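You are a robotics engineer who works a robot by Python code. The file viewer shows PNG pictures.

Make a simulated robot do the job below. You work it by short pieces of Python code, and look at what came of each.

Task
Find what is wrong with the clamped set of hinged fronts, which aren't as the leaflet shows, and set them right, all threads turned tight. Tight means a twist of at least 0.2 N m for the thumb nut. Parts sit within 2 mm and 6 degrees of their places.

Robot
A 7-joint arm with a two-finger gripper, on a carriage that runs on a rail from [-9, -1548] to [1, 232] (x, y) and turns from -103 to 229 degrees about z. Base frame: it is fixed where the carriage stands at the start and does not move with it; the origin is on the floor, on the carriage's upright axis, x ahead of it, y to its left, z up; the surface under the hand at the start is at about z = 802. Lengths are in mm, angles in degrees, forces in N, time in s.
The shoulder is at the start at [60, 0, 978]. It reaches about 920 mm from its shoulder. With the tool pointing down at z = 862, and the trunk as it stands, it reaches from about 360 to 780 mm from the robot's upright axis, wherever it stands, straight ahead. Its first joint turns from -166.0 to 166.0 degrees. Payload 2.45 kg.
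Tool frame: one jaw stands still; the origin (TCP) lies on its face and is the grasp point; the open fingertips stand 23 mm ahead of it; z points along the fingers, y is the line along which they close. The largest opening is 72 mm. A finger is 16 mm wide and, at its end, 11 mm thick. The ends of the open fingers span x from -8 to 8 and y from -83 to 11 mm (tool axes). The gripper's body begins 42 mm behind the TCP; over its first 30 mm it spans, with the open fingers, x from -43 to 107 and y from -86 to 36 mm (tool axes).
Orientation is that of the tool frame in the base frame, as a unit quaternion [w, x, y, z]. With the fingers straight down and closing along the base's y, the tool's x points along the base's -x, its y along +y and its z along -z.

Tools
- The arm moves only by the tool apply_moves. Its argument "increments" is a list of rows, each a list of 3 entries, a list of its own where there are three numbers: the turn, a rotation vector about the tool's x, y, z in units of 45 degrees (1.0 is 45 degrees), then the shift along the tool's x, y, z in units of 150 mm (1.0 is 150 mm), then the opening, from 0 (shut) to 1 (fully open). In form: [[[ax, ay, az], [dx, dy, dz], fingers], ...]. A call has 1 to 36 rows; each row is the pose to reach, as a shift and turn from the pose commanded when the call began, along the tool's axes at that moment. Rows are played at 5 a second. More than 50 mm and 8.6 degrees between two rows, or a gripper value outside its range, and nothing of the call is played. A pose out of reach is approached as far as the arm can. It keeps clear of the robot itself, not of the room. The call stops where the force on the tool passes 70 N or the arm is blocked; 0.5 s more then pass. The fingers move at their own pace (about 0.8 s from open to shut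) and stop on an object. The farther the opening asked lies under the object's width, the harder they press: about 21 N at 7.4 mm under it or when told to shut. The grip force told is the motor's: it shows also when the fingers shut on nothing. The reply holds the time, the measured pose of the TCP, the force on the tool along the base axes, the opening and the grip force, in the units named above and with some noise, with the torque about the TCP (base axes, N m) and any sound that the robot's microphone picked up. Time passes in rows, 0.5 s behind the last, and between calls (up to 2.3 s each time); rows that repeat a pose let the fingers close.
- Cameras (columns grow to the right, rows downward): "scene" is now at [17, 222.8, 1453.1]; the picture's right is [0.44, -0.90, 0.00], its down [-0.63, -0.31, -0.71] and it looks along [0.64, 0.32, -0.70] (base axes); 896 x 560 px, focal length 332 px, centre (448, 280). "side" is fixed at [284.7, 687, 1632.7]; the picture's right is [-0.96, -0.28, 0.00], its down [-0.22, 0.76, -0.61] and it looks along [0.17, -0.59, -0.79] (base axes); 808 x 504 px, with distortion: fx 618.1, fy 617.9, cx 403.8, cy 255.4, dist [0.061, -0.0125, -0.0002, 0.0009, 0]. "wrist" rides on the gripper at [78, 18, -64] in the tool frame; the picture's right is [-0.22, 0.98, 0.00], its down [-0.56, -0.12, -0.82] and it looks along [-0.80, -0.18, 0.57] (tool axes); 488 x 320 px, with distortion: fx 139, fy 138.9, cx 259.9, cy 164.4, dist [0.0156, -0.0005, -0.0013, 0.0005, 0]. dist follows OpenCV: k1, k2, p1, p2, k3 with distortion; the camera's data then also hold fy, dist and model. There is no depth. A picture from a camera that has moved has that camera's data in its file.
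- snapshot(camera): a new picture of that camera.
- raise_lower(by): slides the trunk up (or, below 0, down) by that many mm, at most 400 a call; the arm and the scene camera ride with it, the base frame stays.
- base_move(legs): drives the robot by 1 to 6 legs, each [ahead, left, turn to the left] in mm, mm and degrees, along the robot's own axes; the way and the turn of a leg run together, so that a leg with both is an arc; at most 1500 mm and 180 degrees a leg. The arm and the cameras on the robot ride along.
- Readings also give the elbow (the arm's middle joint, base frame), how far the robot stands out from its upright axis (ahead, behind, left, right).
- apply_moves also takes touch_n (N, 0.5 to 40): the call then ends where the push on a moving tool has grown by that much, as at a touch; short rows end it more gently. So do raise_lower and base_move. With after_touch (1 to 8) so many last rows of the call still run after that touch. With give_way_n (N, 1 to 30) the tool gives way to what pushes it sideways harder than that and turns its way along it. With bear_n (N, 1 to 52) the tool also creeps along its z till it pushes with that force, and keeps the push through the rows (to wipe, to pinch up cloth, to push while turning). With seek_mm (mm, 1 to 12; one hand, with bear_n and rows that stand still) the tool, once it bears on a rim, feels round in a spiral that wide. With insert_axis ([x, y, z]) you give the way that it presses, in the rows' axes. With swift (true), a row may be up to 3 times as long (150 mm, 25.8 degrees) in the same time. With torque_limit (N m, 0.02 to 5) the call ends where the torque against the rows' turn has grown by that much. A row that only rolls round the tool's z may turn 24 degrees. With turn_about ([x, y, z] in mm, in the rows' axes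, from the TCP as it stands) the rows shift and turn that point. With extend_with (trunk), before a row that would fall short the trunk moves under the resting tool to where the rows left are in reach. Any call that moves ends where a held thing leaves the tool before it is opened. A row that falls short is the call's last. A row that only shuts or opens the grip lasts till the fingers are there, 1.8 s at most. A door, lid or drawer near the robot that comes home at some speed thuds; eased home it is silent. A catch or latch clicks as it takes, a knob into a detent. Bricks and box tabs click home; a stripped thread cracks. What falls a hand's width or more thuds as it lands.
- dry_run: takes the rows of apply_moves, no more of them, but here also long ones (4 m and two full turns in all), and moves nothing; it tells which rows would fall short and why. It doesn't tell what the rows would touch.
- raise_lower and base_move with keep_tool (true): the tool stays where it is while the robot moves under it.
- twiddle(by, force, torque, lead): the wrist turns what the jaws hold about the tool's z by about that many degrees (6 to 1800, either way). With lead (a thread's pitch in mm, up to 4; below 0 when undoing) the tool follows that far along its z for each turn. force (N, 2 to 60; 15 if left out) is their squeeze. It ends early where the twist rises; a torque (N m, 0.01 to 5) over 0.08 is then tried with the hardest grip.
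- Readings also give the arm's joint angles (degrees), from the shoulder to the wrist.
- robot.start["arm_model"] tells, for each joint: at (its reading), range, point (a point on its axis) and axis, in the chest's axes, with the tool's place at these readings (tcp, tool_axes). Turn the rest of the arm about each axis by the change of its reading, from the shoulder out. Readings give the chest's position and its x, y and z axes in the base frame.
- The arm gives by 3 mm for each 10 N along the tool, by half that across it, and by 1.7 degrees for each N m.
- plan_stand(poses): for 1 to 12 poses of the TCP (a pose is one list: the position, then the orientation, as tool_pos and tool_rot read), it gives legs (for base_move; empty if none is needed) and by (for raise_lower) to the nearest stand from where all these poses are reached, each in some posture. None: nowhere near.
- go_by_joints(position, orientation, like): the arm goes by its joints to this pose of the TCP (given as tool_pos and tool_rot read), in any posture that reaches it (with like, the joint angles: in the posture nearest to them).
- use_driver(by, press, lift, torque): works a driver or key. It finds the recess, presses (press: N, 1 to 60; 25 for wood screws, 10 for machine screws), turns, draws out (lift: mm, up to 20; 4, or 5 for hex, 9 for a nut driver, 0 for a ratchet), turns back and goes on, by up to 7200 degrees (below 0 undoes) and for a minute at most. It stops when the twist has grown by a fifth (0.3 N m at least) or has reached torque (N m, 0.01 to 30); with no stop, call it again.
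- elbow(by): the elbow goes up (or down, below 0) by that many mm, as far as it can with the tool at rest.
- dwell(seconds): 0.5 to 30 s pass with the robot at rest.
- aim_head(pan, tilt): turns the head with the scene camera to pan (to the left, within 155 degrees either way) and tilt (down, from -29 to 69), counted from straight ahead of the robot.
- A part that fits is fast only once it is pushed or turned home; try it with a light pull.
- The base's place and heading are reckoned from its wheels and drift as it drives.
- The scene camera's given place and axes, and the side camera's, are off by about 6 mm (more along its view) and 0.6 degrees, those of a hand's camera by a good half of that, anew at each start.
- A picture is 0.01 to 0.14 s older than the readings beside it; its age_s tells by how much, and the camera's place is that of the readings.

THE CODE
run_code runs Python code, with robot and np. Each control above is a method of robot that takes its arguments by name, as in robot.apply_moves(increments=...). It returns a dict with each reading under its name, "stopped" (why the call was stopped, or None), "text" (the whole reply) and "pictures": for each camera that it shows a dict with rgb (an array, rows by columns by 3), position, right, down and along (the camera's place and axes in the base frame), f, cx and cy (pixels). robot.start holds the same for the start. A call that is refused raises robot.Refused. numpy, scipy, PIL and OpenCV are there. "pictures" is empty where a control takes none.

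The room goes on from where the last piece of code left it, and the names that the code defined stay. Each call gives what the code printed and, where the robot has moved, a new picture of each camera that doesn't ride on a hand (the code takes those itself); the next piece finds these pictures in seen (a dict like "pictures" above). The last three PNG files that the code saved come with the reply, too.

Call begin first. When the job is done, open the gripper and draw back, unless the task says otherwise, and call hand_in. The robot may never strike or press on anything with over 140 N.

Request:
begin()

```text
The code runs in /workdir/runs/start0.
time_s: 0.0
tool_pos: [457.9, -106.4, 1073.1]
tool_rot: [0.0, 0.0, 1.0, 0.0]
contact_force: [-0.1, 0.2, 0.0]
wrist_torque: [-0.01, 0.02, 0.01]
finger_gap: 72.0
gripper_force: 0.0
joint angles: [20.5, 9.8, 6.4, 108.1, -21.6, 73.3, -34.1]
elbow: [163.3, -33.6, 1372.8]
trunk travel left (down, up): [-461.0, 129.0]
robot x, y, heading: [-2.5, 0.2, 0.3]
stands out: [519.0, 228.0, 442.0, 1759.0]
chest position: [0.3, -0.3, 979.1]
chest axes: [[1.0, 0.0, 0.0], [0.0, 1.0, 0.0], [0.0, 0.0, 1.0]]
head pan, tilt: [26.4, 44.5]
at 0 s; pictures: scene, side
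```

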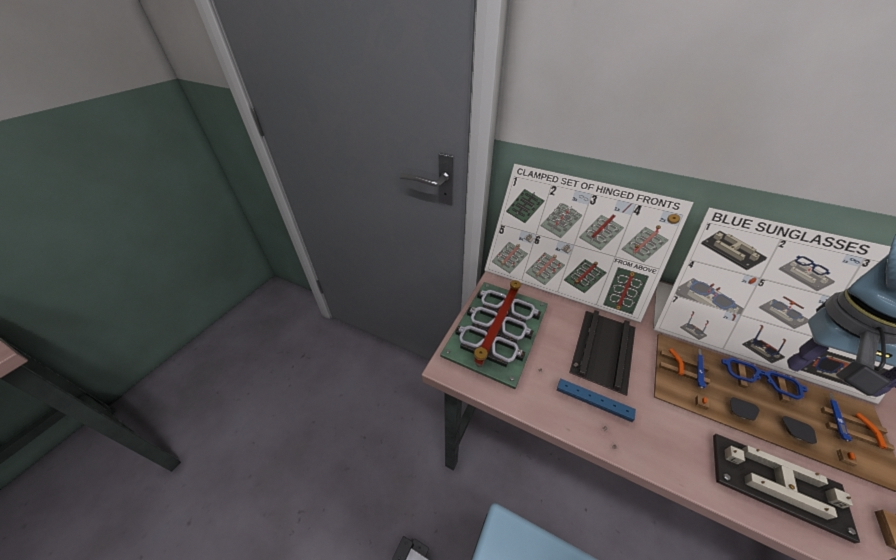

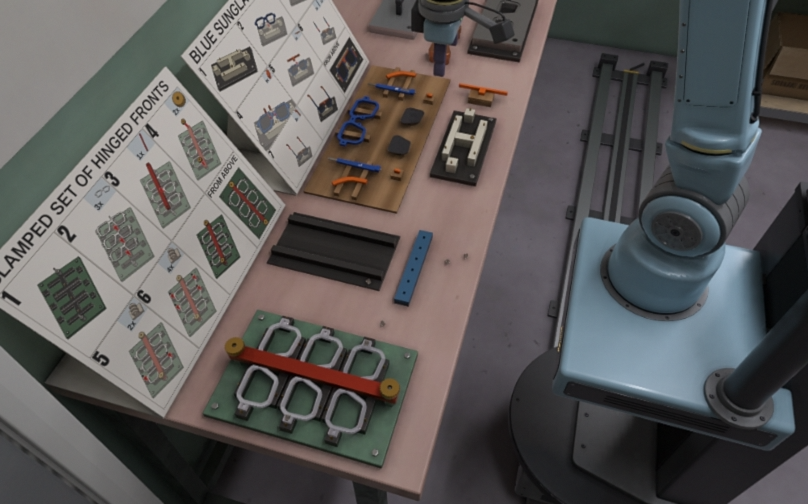

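```python
from PIL import Image
import cv2, json
s=robot.start
print(s.keys())
print({k:v for k,v in s.items() if k not in('pictures','text')})
for k,p in s['pictures'].items():
    print(k,{a:b for a,b in p.items() if a!='rgb'}, p['rgb'].shape)
def crop(p,box,scale,name):
    im=Image.fromarray(p['rgb'] if isinstance(p,dict) else p).crop(box)
    im=im.resize((int(im.width*scale),int(im.height*scale)),Image.LANCZOS)
    im.save(name)
crop(s['pictures']['scene'],(470,150,710,330),5,'a.png')
crop(s['pictures']['side'],(180,290,440,480),5,'b.png')
crop(s['pictures']['side'],(0,60,300,420),3.5,'c.png')
```

```text
dict_keys(['stopped', 'text', 'time_s', 'tool_pos', 'tool_rot', 'contact_force', 'wrist_torque', 'finger_gap', 'gripper_force', 'joint angles', 'elbow', 'trunk travel left (down, up)', 'robot x, y, heading', 'stands out', 'chest position', 'chest axes', 'head pan, tilt', 'pictures', 'arm_model'])
{'stopped': None, 'time_s': 0.0, 'tool_pos': [457.9, -106.4, 1073.1], 'tool_rot': [0.0, 0.0, 1.0, 0.0], 'contact_force': [-0.1, 0.2, 0.0], 'wrist_torque': [-0.01, 0.02, 0.01], 'finger_gap': 72.0, 'gripper_force': 0.0, 'joint angles': [20.5, 9.8, 6.4, 108.1, -21.6, 73.3, -34.1], 'elbow': [163.3, -33.6, 1372.8], 'trunk travel left (down, up)': [-461.0, 129.0], 'robot x, y, heading': [-2.5, 0.2, 0.3], 'stands out': [519.0, 228.0, 442.0, 1759.0], 'chest position': [0.3, -0.3, 979.1], 'chest axes': [[1.0, 0.0, 0.0], [0.0, 1.0, 0.0], [0.0, 0.0, 1.0]], 'head pan, tilt': [26.4, 44.5], 'arm_model': {'at': [20.54, 9.76, 6.37, 108.05, -21.64, 73.3, -34.1], 'range': [[-164.0, 164.0], [-84.0, 118.0], [-147.0, 147.0], [2.0, 147.0], [-164.0, 164.0], [-164.0, 164.0], [-172.0, 172.0]], 'point': [[60.0, 0.0, -168.4], [60.0, 0.0, 0.0], [79.3, -7.2, 120.0], [161.1, -33.3, 393.5], [267.4, -60.0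, 379.1], [456.9, -106.2, 276.5], [456.9, -106.2, 206.5]], 'axis': [[0.0, 0.0, -1.0], [0.3509, 0.9364, 0.0], [0.1588, -0.0595, 0.9855], [0.2463, 0.969, 0.0188], [0.8598, -0.2095, -0.4656], [0.4855, 0.717, -0.5002], [0.0001, -0.0001, -1.0]], 'slides': [False, False, False, False, False, False, False], 'tcp': [456.9, -106.2, 94.9], 'tool_axes': [[-1.0, 0.0, -0.0001], [0.0, 1.0, -0.0001], [0.0001, -0.0001, -1.0]]}}
scene {'position': array([  17. ,  222.8, 1453.1]), 'right': array([ 0.4439, -0.8961,  0.    ]), 'down': array([-0.6281, -0.3111, -0.7133]), 'along': array([ 0.6392,  0.3166, -0.7009]), 'f': 332.0, 'cx': 448.0, 'cy': 280.0, 'age_s': 0.04} (560, 896, 3)
wrist {'position': array([ 378.4,  -89. , 1137. ]), 'right': array([0.2175, 0.976 , 0.0017]), 'down': array([ 0.5587, -0.126 ,  0.8197]), 'along': array([ 0.8003, -0.1773, -0.5728]), 'f': 139.0, 'cx': 259.9, 'cy': 164.4, 'fy': 138.9, 'dist': array([ 0.0156, -0.0005, -0.0013,  0.0005,  0.    ]), 'model': 'radial', 'age_s': 0.022} (320, 488, 3)
side {'position': array([ 284.7,  687. , 1632.7]), 'right': array([-0.9598, -0.2807,  0.    ]), 'down': array([-0.222 ,  0.7591, -0.612 ]), 'along': array([ 0.1718, -0.5874, -0.7909]), 'f': 618.1, 'cx': 403.8, 'cy': 255.4, 'fy': 617.9, 'dist': array([ 0.061 , -0.0125, -0.0002,  0.0009,  0.    ]), 'model': 'radial', 'age_s': 0.066} (504, 808, 3)
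at 0 s; pictures: a.png, b.png, c.png
```

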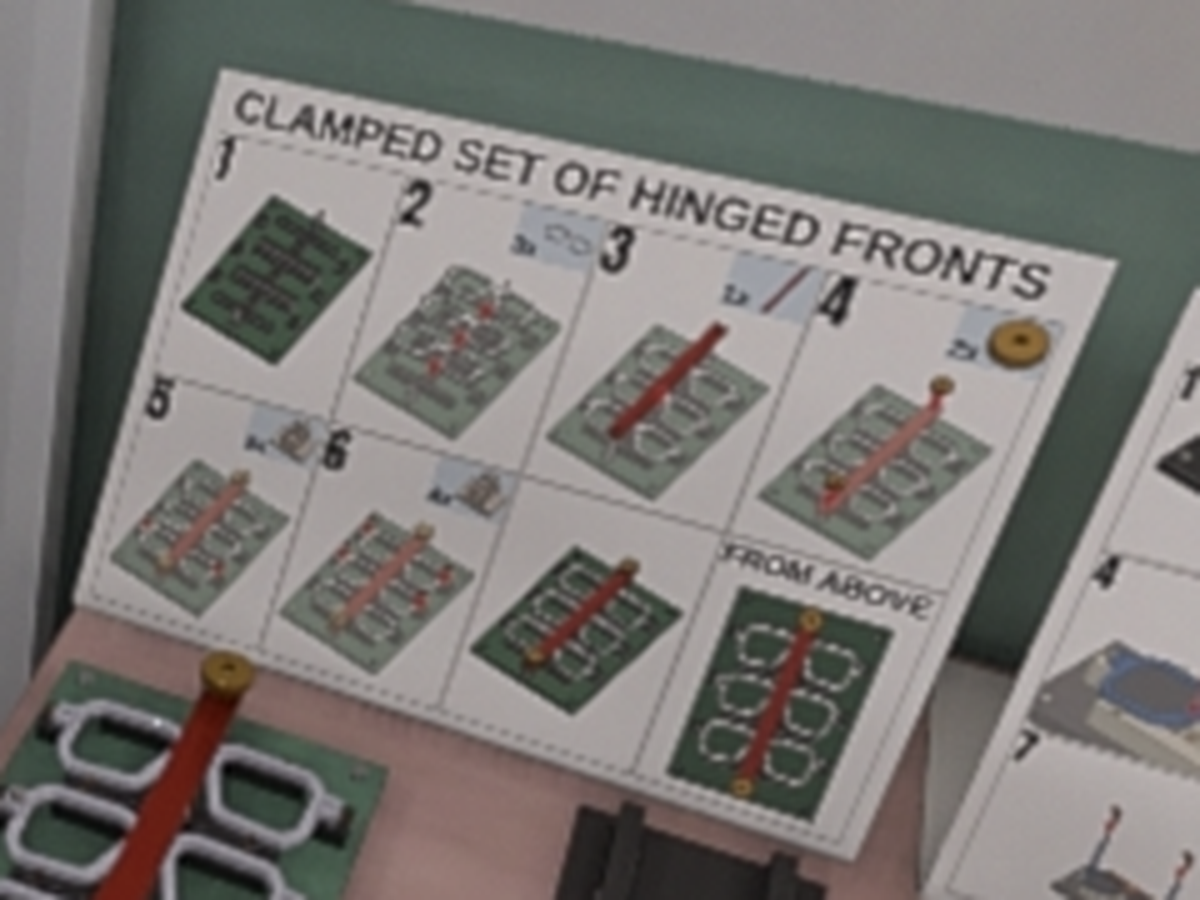

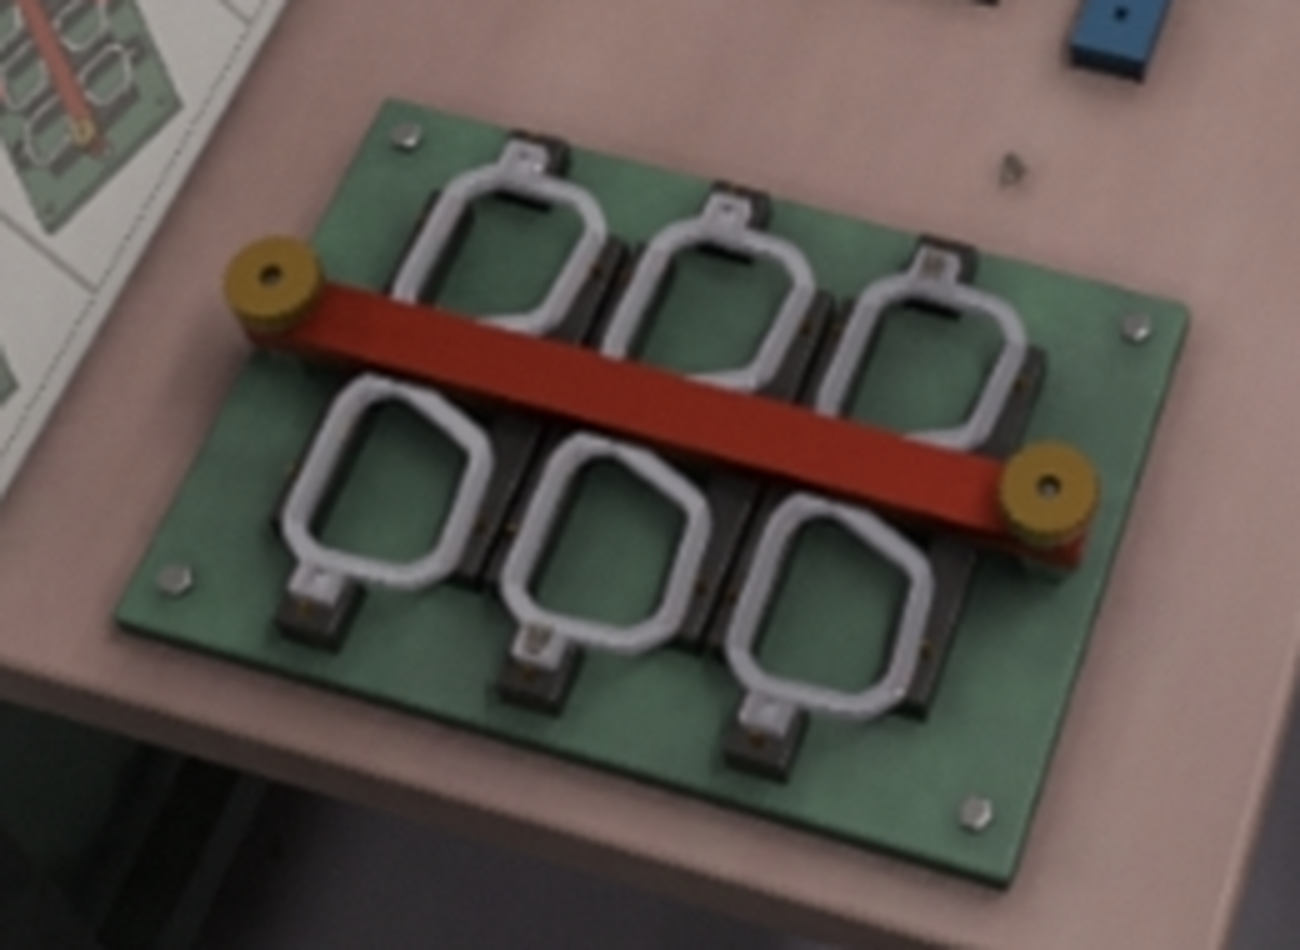

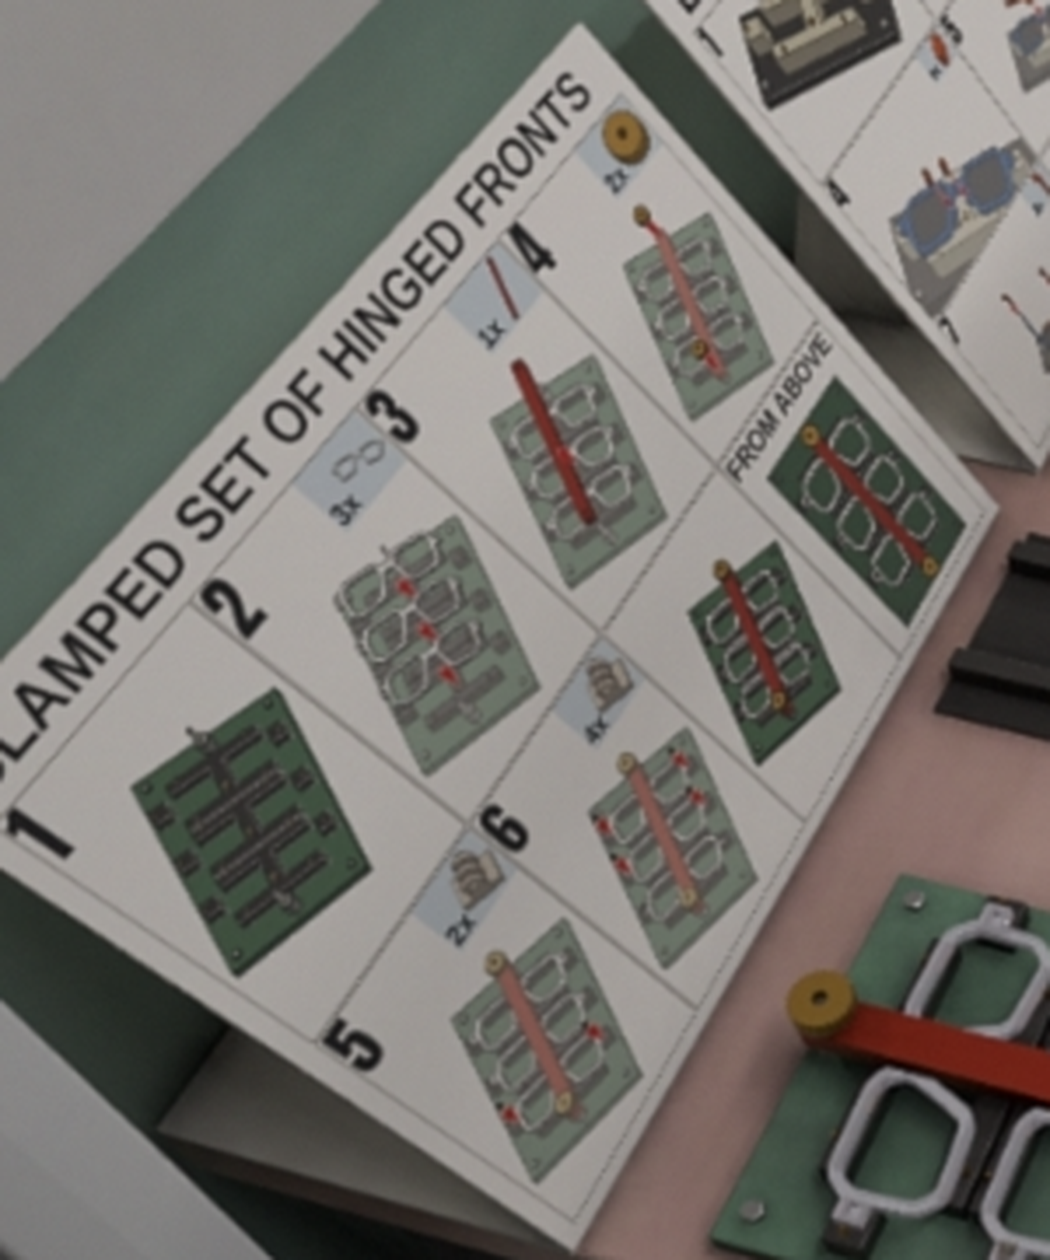

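```python
from scipy.spatial.transform import Rotation as Rot
def K(p): return np.array([[p['f'],0,p['cx']],[0,p.get('fy',p['f']),p['cy']],[0,0,1.]])
def D(p): return np.array(p.get('dist',np.zeros(5)),float)
def RC(p): return np.array([p['right'],p['down'],p['along']],float)
def ray(p,u,v):
    x=cv2.undistortPoints(np.array([[[u,v]]],float),K(p),D(p)).ravel()
    d=RC(p).T@np.array([x[0],x[1],1.]); return np.array(p['position'],float),d/np.linalg.norm(d)
def onz(p,u,v,z):
    o,d=ray(p,u,v); return o+d*(z-o[2])/d[2]
def proj(p,X):
    X=np.atleast_2d(np.array(X,float)); c=(X-np.array(p['position']))@RC(p).T
    return cv2.projectPoints(c,np.zeros(3),np.zeros(3),K(p),D(p))[0].reshape(-1,2)
def tri(obs):
    A=np.zeros((3,3));b=np.zeros(3);rs=[]
    for p,u,v in obs:
        o,d=ray(p,u,v);M=np.eye(3)-np.outer(d,d);A+=M;b+=M@o;rs.append((o,M))
    X=np.linalg.solve(A,b); return X,[round(float(np.linalg.norm(M@(X-o))),2) for o,M in rs]
np.set_printoptions(precision=2,suppress=True,linewidth=160)
sc=s['pictures']['scene'];sd=s['pictures']['side']
print('nut near',tri([(sc,481,354),(sd,389.5,387)]))
print('nut far',tri([(sc,515,285),(sd,234,345)]))
for uv in [(382,324),(446,262),(465,256)]: print(onz(sd,*uv,803))
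for uv in [(540,370),(605,429),(614,446)]: print(onz(sc,*uv,803))
for uv in [(257.5,310),(417,351),(381,465),(203,414)]: print('plate',onz(sd,*uv,810))
crop(sd,(250,190,520,350),5,'a.png')
crop(sc,(420,270,680,480),5,'b.png')
crop(s['pictures']['wrist'],(0,0,488,320),2.5,'c.png')
```

```text
nut near (array([406.  , 332.05, 845.54]), [5.21, 5.21])
nut far (array([639.91, 332.17, 844.12]), [6.22, 6.22])
[459.58 210.43 803.  ]
[392.84  64.34 803.  ]
[365.03  42.91 803.  ]
[447.32 211.13 803.  ]
[378.16  65.67 803.  ]
[353.31  46.37 803.  ]
plate [653.51 244.58 810.  ]
plate [393.46 244.64 810.  ]
plate [393.82 421.93 810.  ]
plate [653.59 422.85 810.  ]
at 0 s; pictures: a.png, b.png, c.png
```

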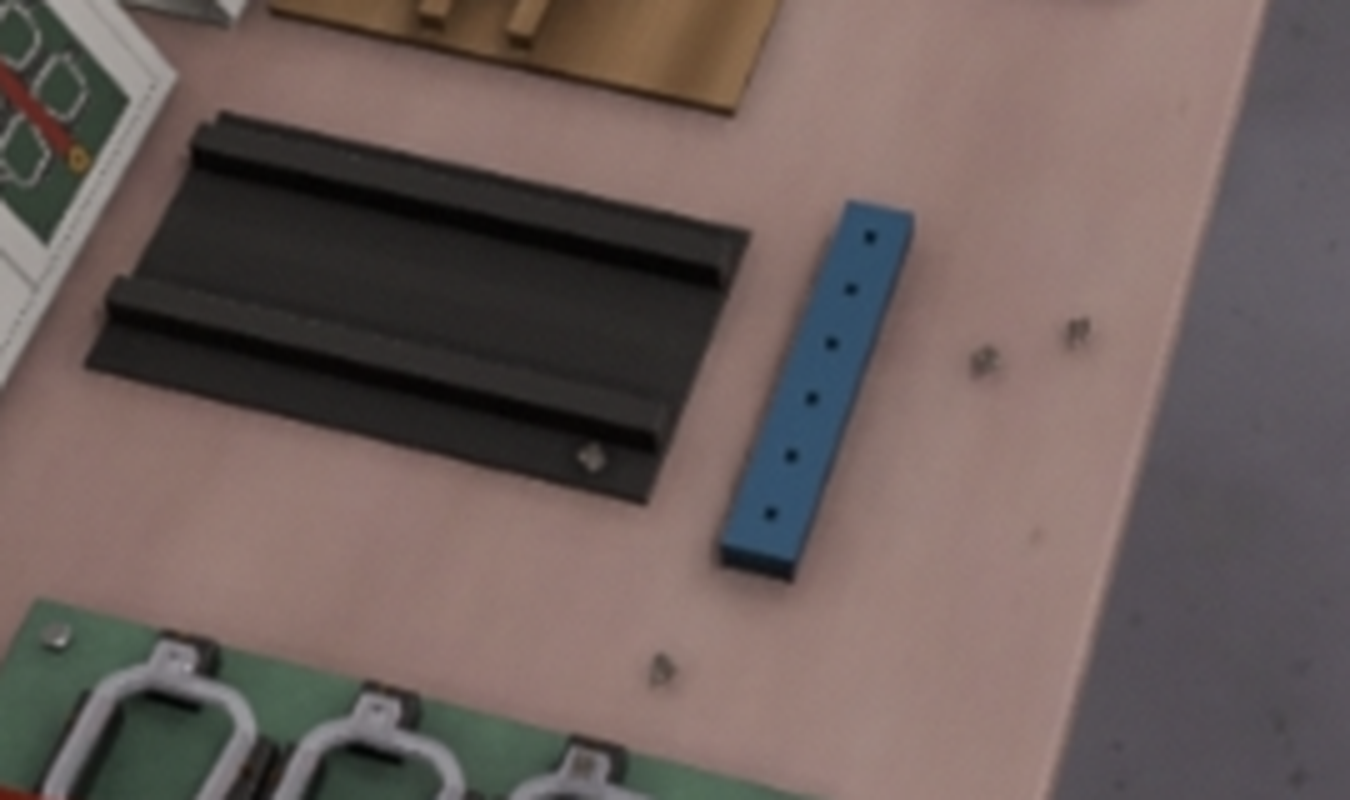

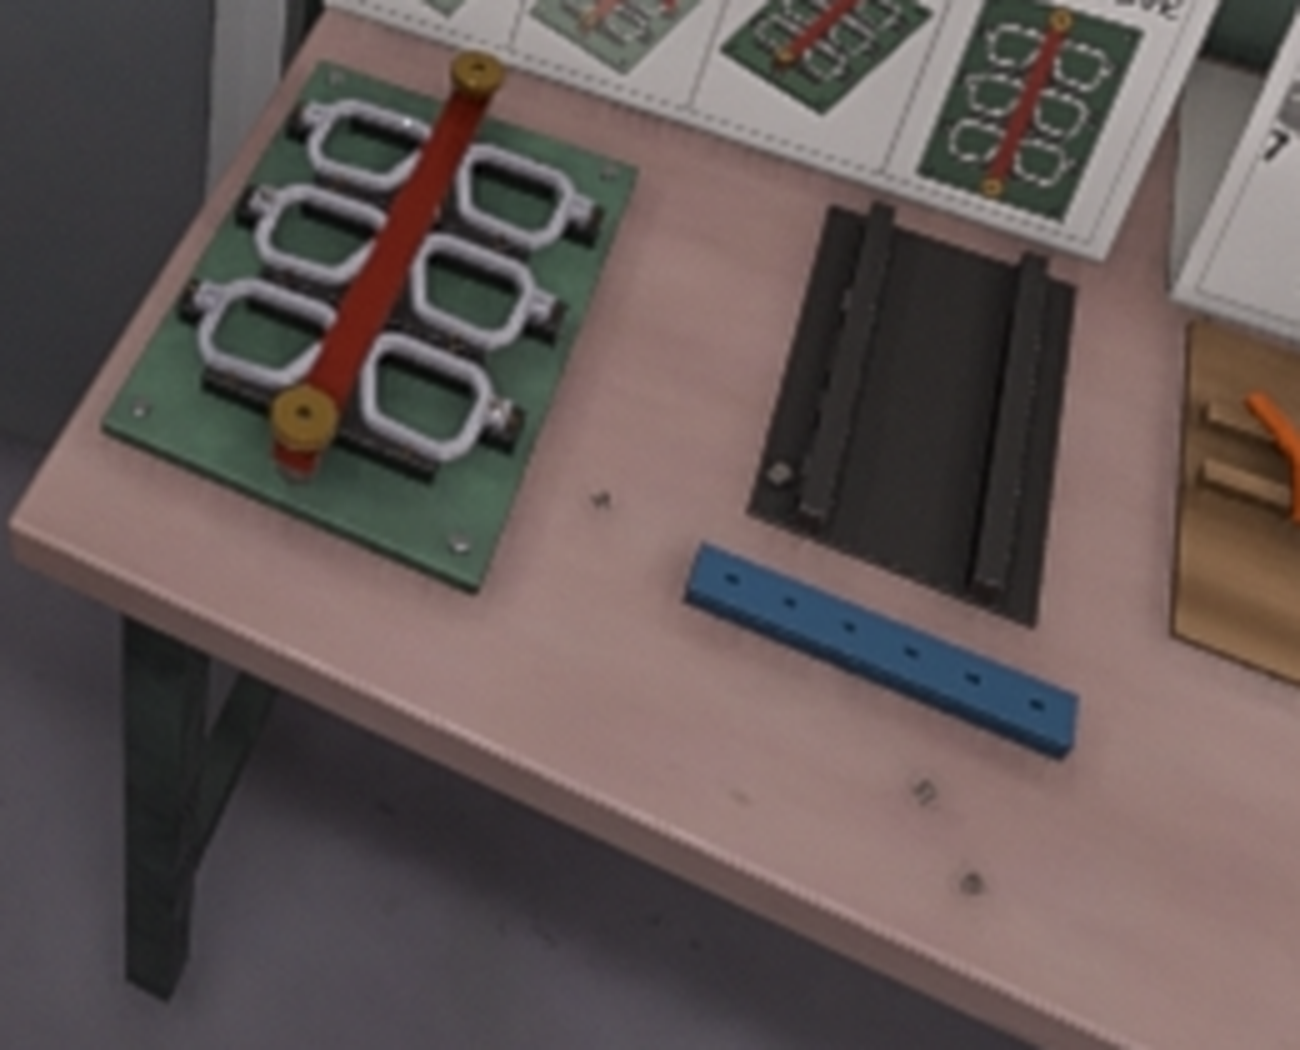

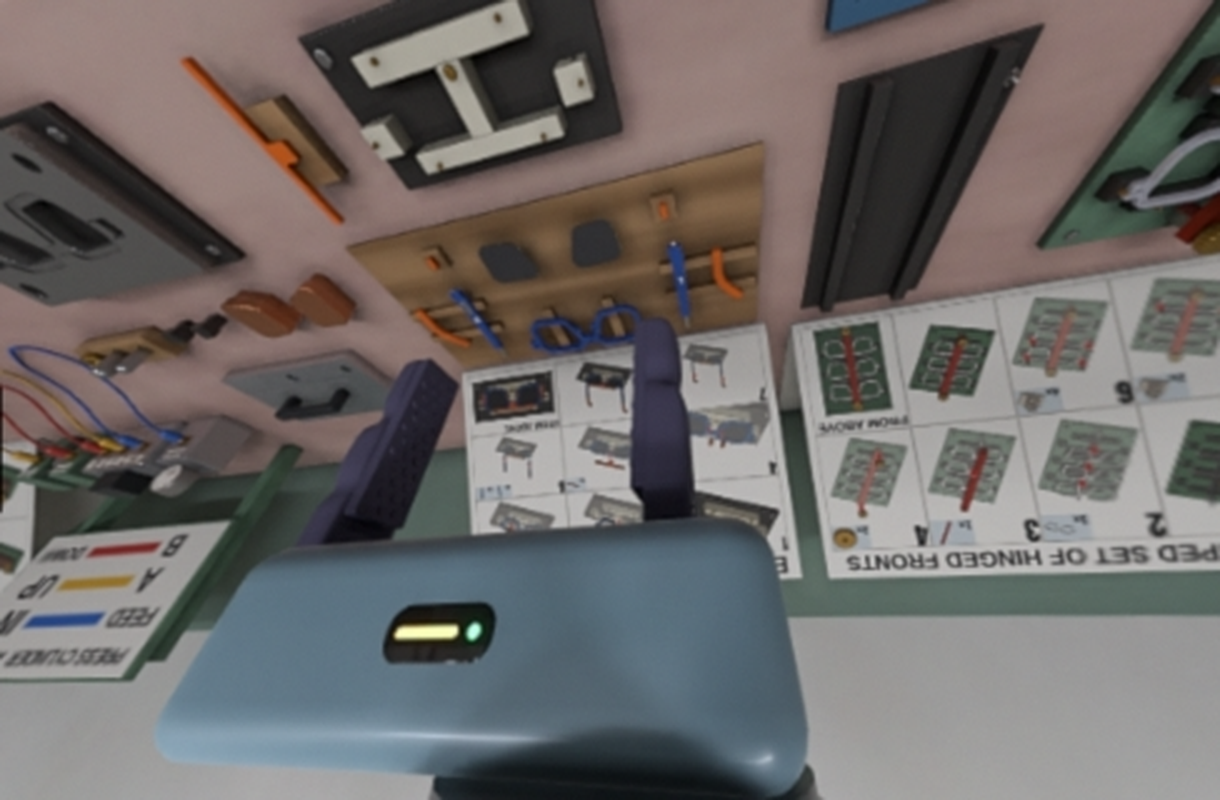

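```python
import time,pickle,os
ST={'r':s}
def q2R(q): return Rot.from_quat([q[1],q[2],q[3],q[0]]).as_matrix()
def R2q(R):
    q=Rot.from_matrix(R).as_quat(); return [float(q[3]),float(q[0]),float(q[1]),float(q[2])]
def upd(r):
    if 'tool_pos' in r: ST['r']=r
    return r
def pose(r=None):
    r=r or ST['r']; return np.array(r['tool_pos'],float),q2R(r['tool_rot'])
def brief(r):
    print('t',r.get('time_s'),'stop',r.get('stopped'),'pos',r.get('tool_pos'),'rot',r.get('tool_rot'),'F',r.get('contact_force'),'T',r.get('wrist_torque'),'gap',r.get('finger_gap'),'gf',r.get('gripper_force'))
R0=q2R([0,0,1,0])
def Rz(a): return Rot.from_euler('z',a,degrees=True).as_matrix()
def Ry(a): return Rot.from_euler('y',a,degrees=True).as_matrix()
def Rx(a): return Rot.from_euler('x',a,degrees=True).as_matrix()
r=upd(robot.base_move(legs=[[0,200,0]]))
print(r['text'])
r=robot.snapshot(camera='wrist'); print(r.keys()); print(r['text'])
crop(r['pictures']['wrist'],(0,0,488,320),2.5,'c.png')
```

```text
time_s: 1.8
tool_pos: [457.8, 86.4, 1073.4]
tool_rot: [0.0, 0.0, 1.0, 0.0]
contact_force: [0.7, -0.2, -0.1]
wrist_torque: [0.01, -0.01, 0.03]
finger_gap: 72.0
gripper_force: 0.2
joint angles: [20.5, 9.8, 6.4, 108.1, -21.6, 73.3, -34.1]
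elbow: [161.7, 159.2, 1368.4]
trunk travel left (down, up): [-461.0, 129.0]
robot x, y, heading: [1.4, 197.9, -0.1]
stands out: [519.0, 228.0, 255.0, 1953.0]
chest position: [2.0, 193.3, 979.1]
chest axes: [[1.0, 0.0, 0.0], [0.0, 1.0, -0.0001], [0.0, 0.0001, 1.0]]
head pan, tilt: [26.4, 44.5]
dict_keys(['stopped', 'text', 'taken', 'pictures'])
taken
at 2 s; pictures: scene, side, c.png
```

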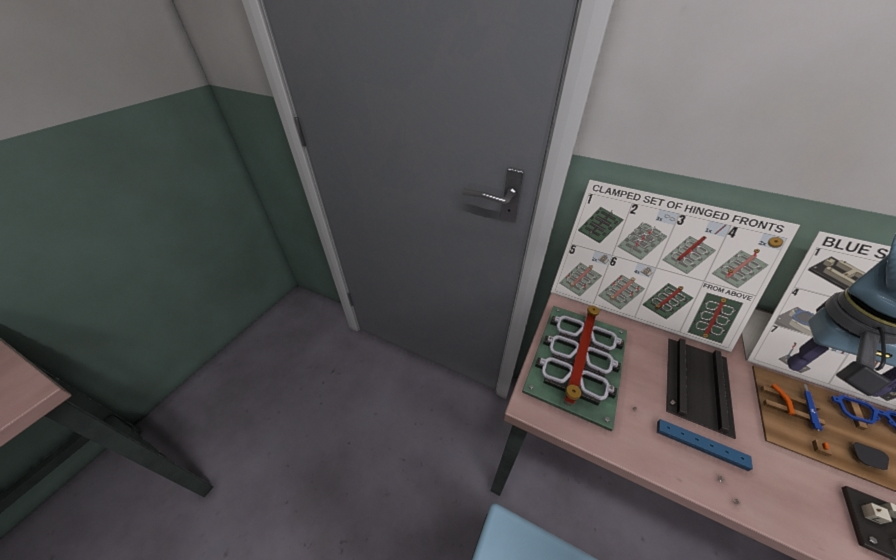

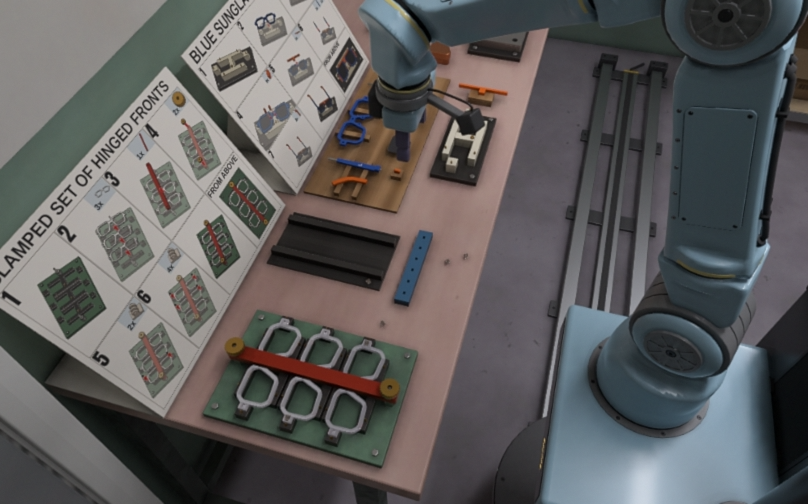

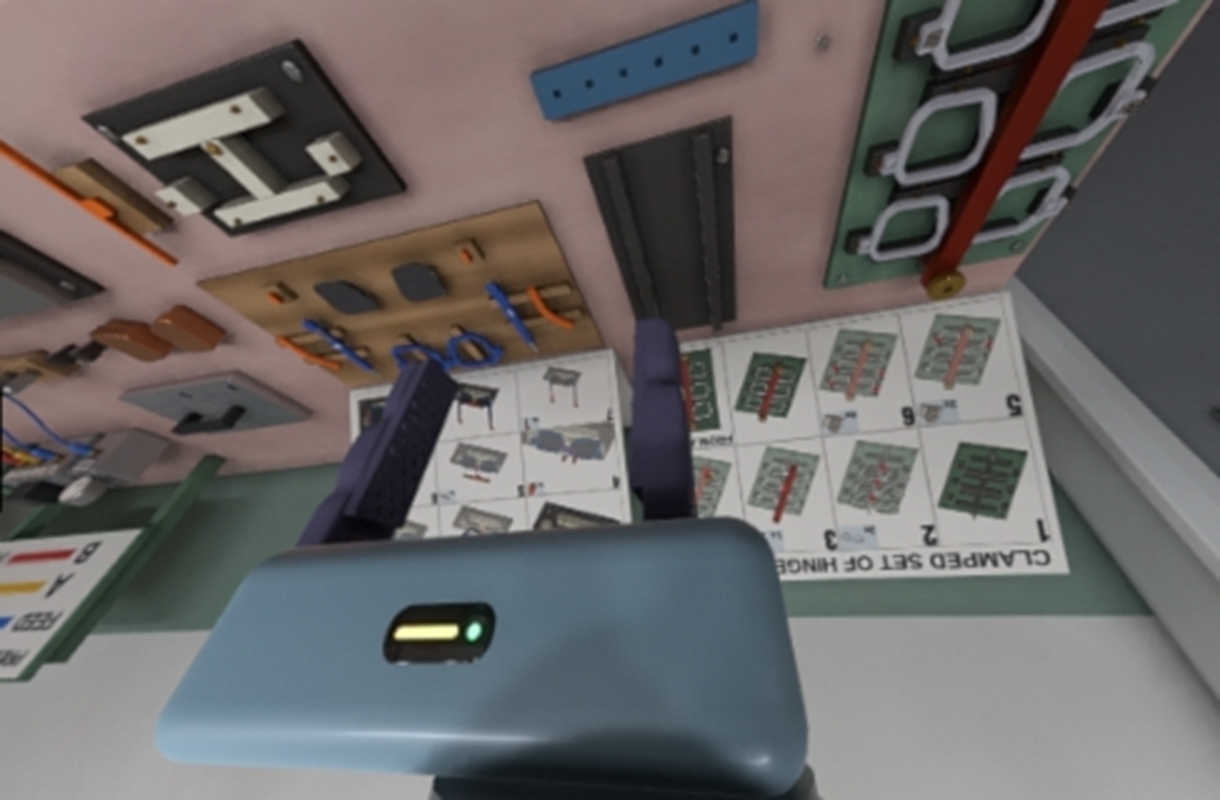

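```python
r=upd(robot.dwell(seconds=1)); print(r['text'])
CMD={'p':pose()[0].copy(),'R':R0.copy(),'g':1.0}
def rows_to(wps,p0,Rs,step=30,astep=6):
    # wps: list of (p,R,g); interpolated rows relative to (p0,Rs)
    rows=[];pa,Ra=p0,Rs
    for (p,R,g) in wps:
        p=np.array(p,float);rv=Rot.from_matrix(Ra.T@R).as_rotvec()
        n=max(1,int(np.ceil(max(np.linalg.norm(p-pa)/step,np.degrees(np.linalg.norm(rv))/astep)-1e-6)))
        for i in range(1,n+1):
            pi=pa+(p-pa)*i/n;Ri=Ra@Rot.from_rotvec(rv*i/n).as_matrix()
            rows.append((pi,Ri,g))
        pa,Ra=p,R
    return rows
def enc(rows,p0,Rs):
    return [[(np.degrees(Rot.from_matrix(Rs.T@R).as_rotvec())/45).tolist(),(Rs.T@(p-p0)/150).tolist(),float(g)] for p,R,g in rows]
def go(p=None,R=None,g=None,step=30,astep=6,hold=0,quiet=False,**kw):
    p=CMD['p'] if p is None else np.array(p,float);R=CMD['R'] if R is None else R;g=CMD['g'] if g is None else g
    rows=rows_to([(p,R,g)],CMD['p'],CMD['R'],step,astep)+[(p,R,g)]*hold
    while rows:
        ch,rows=rows[:36],rows[36:]
        r=upd(robot.apply_moves(increments=enc(ch,CMD['p'],CMD['R']),**kw))
        CMD['g']=g
        if r['stopped']:
            CMD['p'],CMD['R']=pose(r);break
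        CMD['p'],CMD['R']=ch[-1][0].copy(),ch[-1][1].copy()
    if not quiet or r['stopped']: brief(r)
    return r
def dry(p,R,g=None):
    rows=rows_to([(p,R,CMD['g'])],CMD['p'],CMD['R'],100,20)
    r=robot.dry_run(increments=enc(rows,CMD['p'],CMD['R']));print(r['text']);return r
PICS={}
def snap(cam='wrist',name=None):
    p=robot.snapshot(camera=cam)['pictures'][cam];p['tool']=pose();p['gap']=ST['r']['finger_gap']
    if name: PICS[name]=p
    return p
r=go([520,333,960],R0)
print(r['text'],list(r['pictures'].keys()))
w=snap('wrist','jig0');print({a:b for a,b in w.items() if a!='rgb'})
crop(w,(0,0,488,320),3,'c.png')
```

```text
time_s: 2.8
tool_pos: [458.2, 88.0, 1073.1]
tool_rot: [0.0, 0.0, 1.0, 0.0]
contact_force: [0.5, 0.4, 1.0]
mean force: [0.03, 0.14, 0.15]
wrist_torque: [0.0, -0.01, -0.03]
finger_gap: 72.0
gripper_force: 0.0
joint angles: [20.5, 9.8, 6.4, 108.1, -21.6, 73.3, -34.1]
elbow: [163.1, 159.3, 1372.0]
trunk travel left (down, up): [-461.0, 129.0]
robot x, y, heading: [0.2, 194.0, -0.1]
stands out: [519.0, 228.0, 255.0, 1954.0]
chest position: [1.6, 195.1, 979.4]
chest axes: [[1.0, 0.0, 0.0], [0.0, 1.0, 0.0], [0.0, 0.0, 1.0]]
head pan, tilt: [26.4, 44.5]
t 5.2 stop None pos [517.9, 332.4, 959.8] rot [0.0, 0.0, 1.0, 0.0] F [-0.8, -0.3, 0.2] T [0.01, 0.0, 0.04] gap 72.0 gf 0.0
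time_s: 5.2
tool_pos: [517.9, 332.4, 959.8]
tool_rot: [0.0, 0.0, 1.0, 0.0]
contact_force: [-0.8, -0.3, 0.2]
wrist_torque: [0.01, 0.0, 0.04]
finger_gap: 72.0
gripper_force: 0.0
joint angles: [-7.3, 26.2, 12.6, 106.1, -22.6, 56.8, 8.5]
elbow: [269.8, 229.4, 1328.3]
joints allow a turn about the tool's z of: [290.0, -210.0]
trunk travel left (down, up): [-461.0, 129.0]
robot x, y, heading: [0.2, 193.9, -0.1]
stands out: [576.0, 228.0, 255.0, 1953.0]
chest position: [1.4, 194.8, 979.4]
chest axes: [[1.0, 0.0, 0.0002], [0.0, 1.0, 0.0002], [-0.0002, -0.0002, 1.0]]
head pan, tilt: [26.3, 44.5] []
{'position': array([ 440.4,  349.1, 1022.4]), 'right': array([ 0.22,  0.98, -0.  ]), 'down': array([ 0.56, -0.12,  0.82]), 'along': array([ 0.8 , -0.18, -0.57]), 'f': 139.0, 'cx': 259.9, 'cy': 164.4, 'fy': 138.9, 'dist': array([ 0.02, -0.  , -0.  ,  0.  ,  0.  ]), 'model': 'radial', 'age_s': 0.017, 'tool': (array([517.9, 332.4, 959.8]), array([[-1.,  0.,  0.],
       [ 0.,  1.,  0.],
       [ 0.,  0., -1.]])), 'gap': 72.0}
at 5 s; pictures: scene, side, c.png
```

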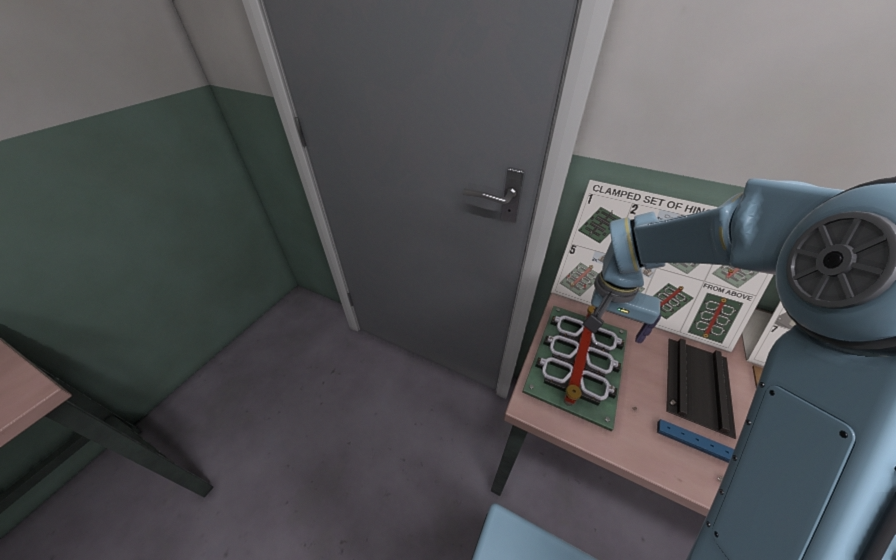

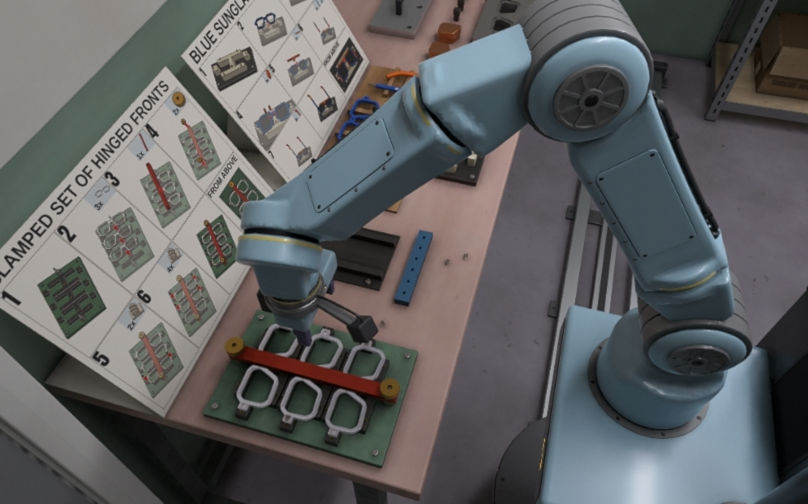

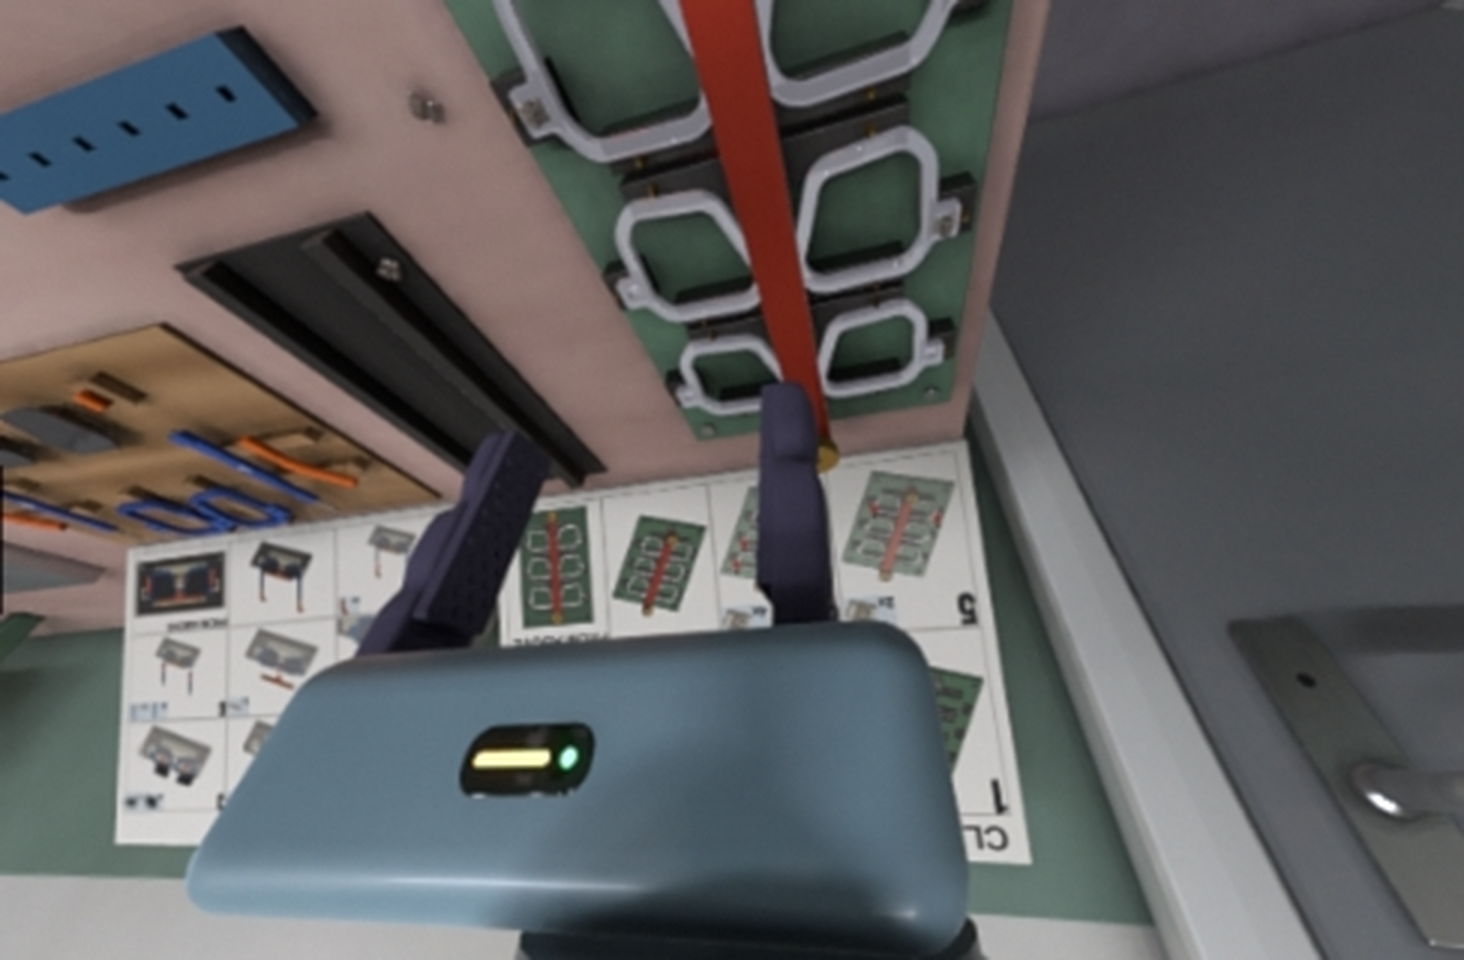

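```python
np.set_printoptions(precision=3,suppress=True,linewidth=160)
w=PICS['jig0'];p_,R_=w['tool']
CAMt=np.array([78,18,-64.]);print(R_.T@(w['position']-p_), RC(w)@R_)
def Rt(yaw=0,tilt=0,roll=0):
    # yaw about base z; tilt>0 lowers the camera side (tool +x)
    return Rz(yaw)@R0@Ry(-tilt)@Rx(roll)
print(Rt(0,25)@CAMt)
def view(p,X,half=15,scale=20,up=(1,0,0)):
    # virtual pinhole looking straight at X from the camera's place; half = half width in mm
    X=np.array(X,float);o=np.array(p['position']);d=X-o;d/=np.linalg.norm(d)
    upv=np.array(up,float);rt=np.cross(d,upv);rt/=np.linalg.norm(rt);dn=np.cross(d,rt)
    n=int(2*half*scale);a=(np.arange(n)-(n-1)/2)/scale
    P=X+a[None,:,None]*rt+a[:,None,None]*dn
    uv=projf(p,P.reshape(-1,3)).reshape(n,n,2).astype(np.float32)
    return cv2.remap(p['rgb'],uv[...,0],uv[...,1],cv2.INTER_CUBIC)
def projf(p,X):
    c=(np.atleast_2d(X)-np.array(p['position']))@RC(p).T;x=c[:,0]/c[:,2];y=c[:,1]/c[:,2]
    k1,k2,p1,p2,k3=D(p);r2=x*x+y*y;f=1+k1*r2+k2*r2*r2+k3*r2**3
    xd=x*f+2*p1*x*y+p2*(r2+2*x*x);yd=y*f+p1*(r2+2*y*y)+2*p2*x*y
    return np.stack([p['f']*xd+p['cx'],p.get('fy',p['f'])*yd+p['cy']],1)
def top(p,X,half=15,scale=20,halfy=None):
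    # top view on plane z=X[2]; picture up=+x, left=+y
    hy=halfy or half
    a=(np.arange(int(2*half*scale))-(int(2*half*scale)-1)/2)/scale;b=(np.arange(int(2*hy*scale))-(int(2*hy*scale)-1)/2)/scale
    P=np.array(X,float)-a[:,None,None]*np.array([1.,0,0])-b[None,:,None]*np.array([0,1.,0])
    uv=projf(p,P.reshape(-1,3)).reshape(len(a),len(b),2).astype(np.float32)
    return cv2.remap(p['rgb'],uv[...,0],uv[...,1],cv2.INTER_CUBIC)
def save(im,name): Image.fromarray(np.clip(im,0,255).astype(np.uint8)).save(name)
def snapn(n=4,cam='wrist',name=None):
    ps=[snap(cam) for i in range(n)];p=dict(ps[-1])
    p['rgb']=np.mean([q['rgb'].astype(np.float32) for q in ps],0).astype(np.float32)
    for k in('position','right','down','along'): p[k]=np.mean([q[k] for q in ps],0)
    p['posstd']=np.std([q['position'] for q in ps],0)
    if name: PICS[name]=p
    return p
def full(p,name,sc=3): save(cv2.resize(p['rgb'],None,fx=sc,fy=sc,interpolation=cv2.INTER_CUBIC),name)
print(onz(w,426/3,106/3,805),onz(w,388/3,269/3,808))
r=go([540,200,900],Rt(0,0),g=0)
r=go([540,200,868],Rt(0,20),hold=2)
w=snapn(4,name='h1a');print(w['position'],w['posstd'])
full(w,'a.png')
```

```text
[ 77.5  16.7 -62.6] [[-0.219  0.976  0.001]
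 [-0.559 -0.125 -0.82 ]
 [-0.8   -0.18   0.573]]
[-97.74   18.     25.039]
[458.902 204.316 805.   ] [504.977 132.453 808.   ]
t 6.7 stop None pos [540.4, 201.2, 900.7] rot [-0.001, -0.001, 1.0, 0.0] F [0.6, -0.1, 0.2] T [-0.03, 0.01, -0.01] gap 0.0 gf 16.9
t 8.0 stop None pos [540.4, 200.9, 867.5] rot [0.174, -0.002, 0.985, 0.0] F [0.8, -0.4, 0.1] T [-0.02, -0.02, 0.03] gap 0.0 gf 16.7
[443.7 217.  901.2] [0. 0. 0.]
at 8 s; pictures: scene, side, a.png
```

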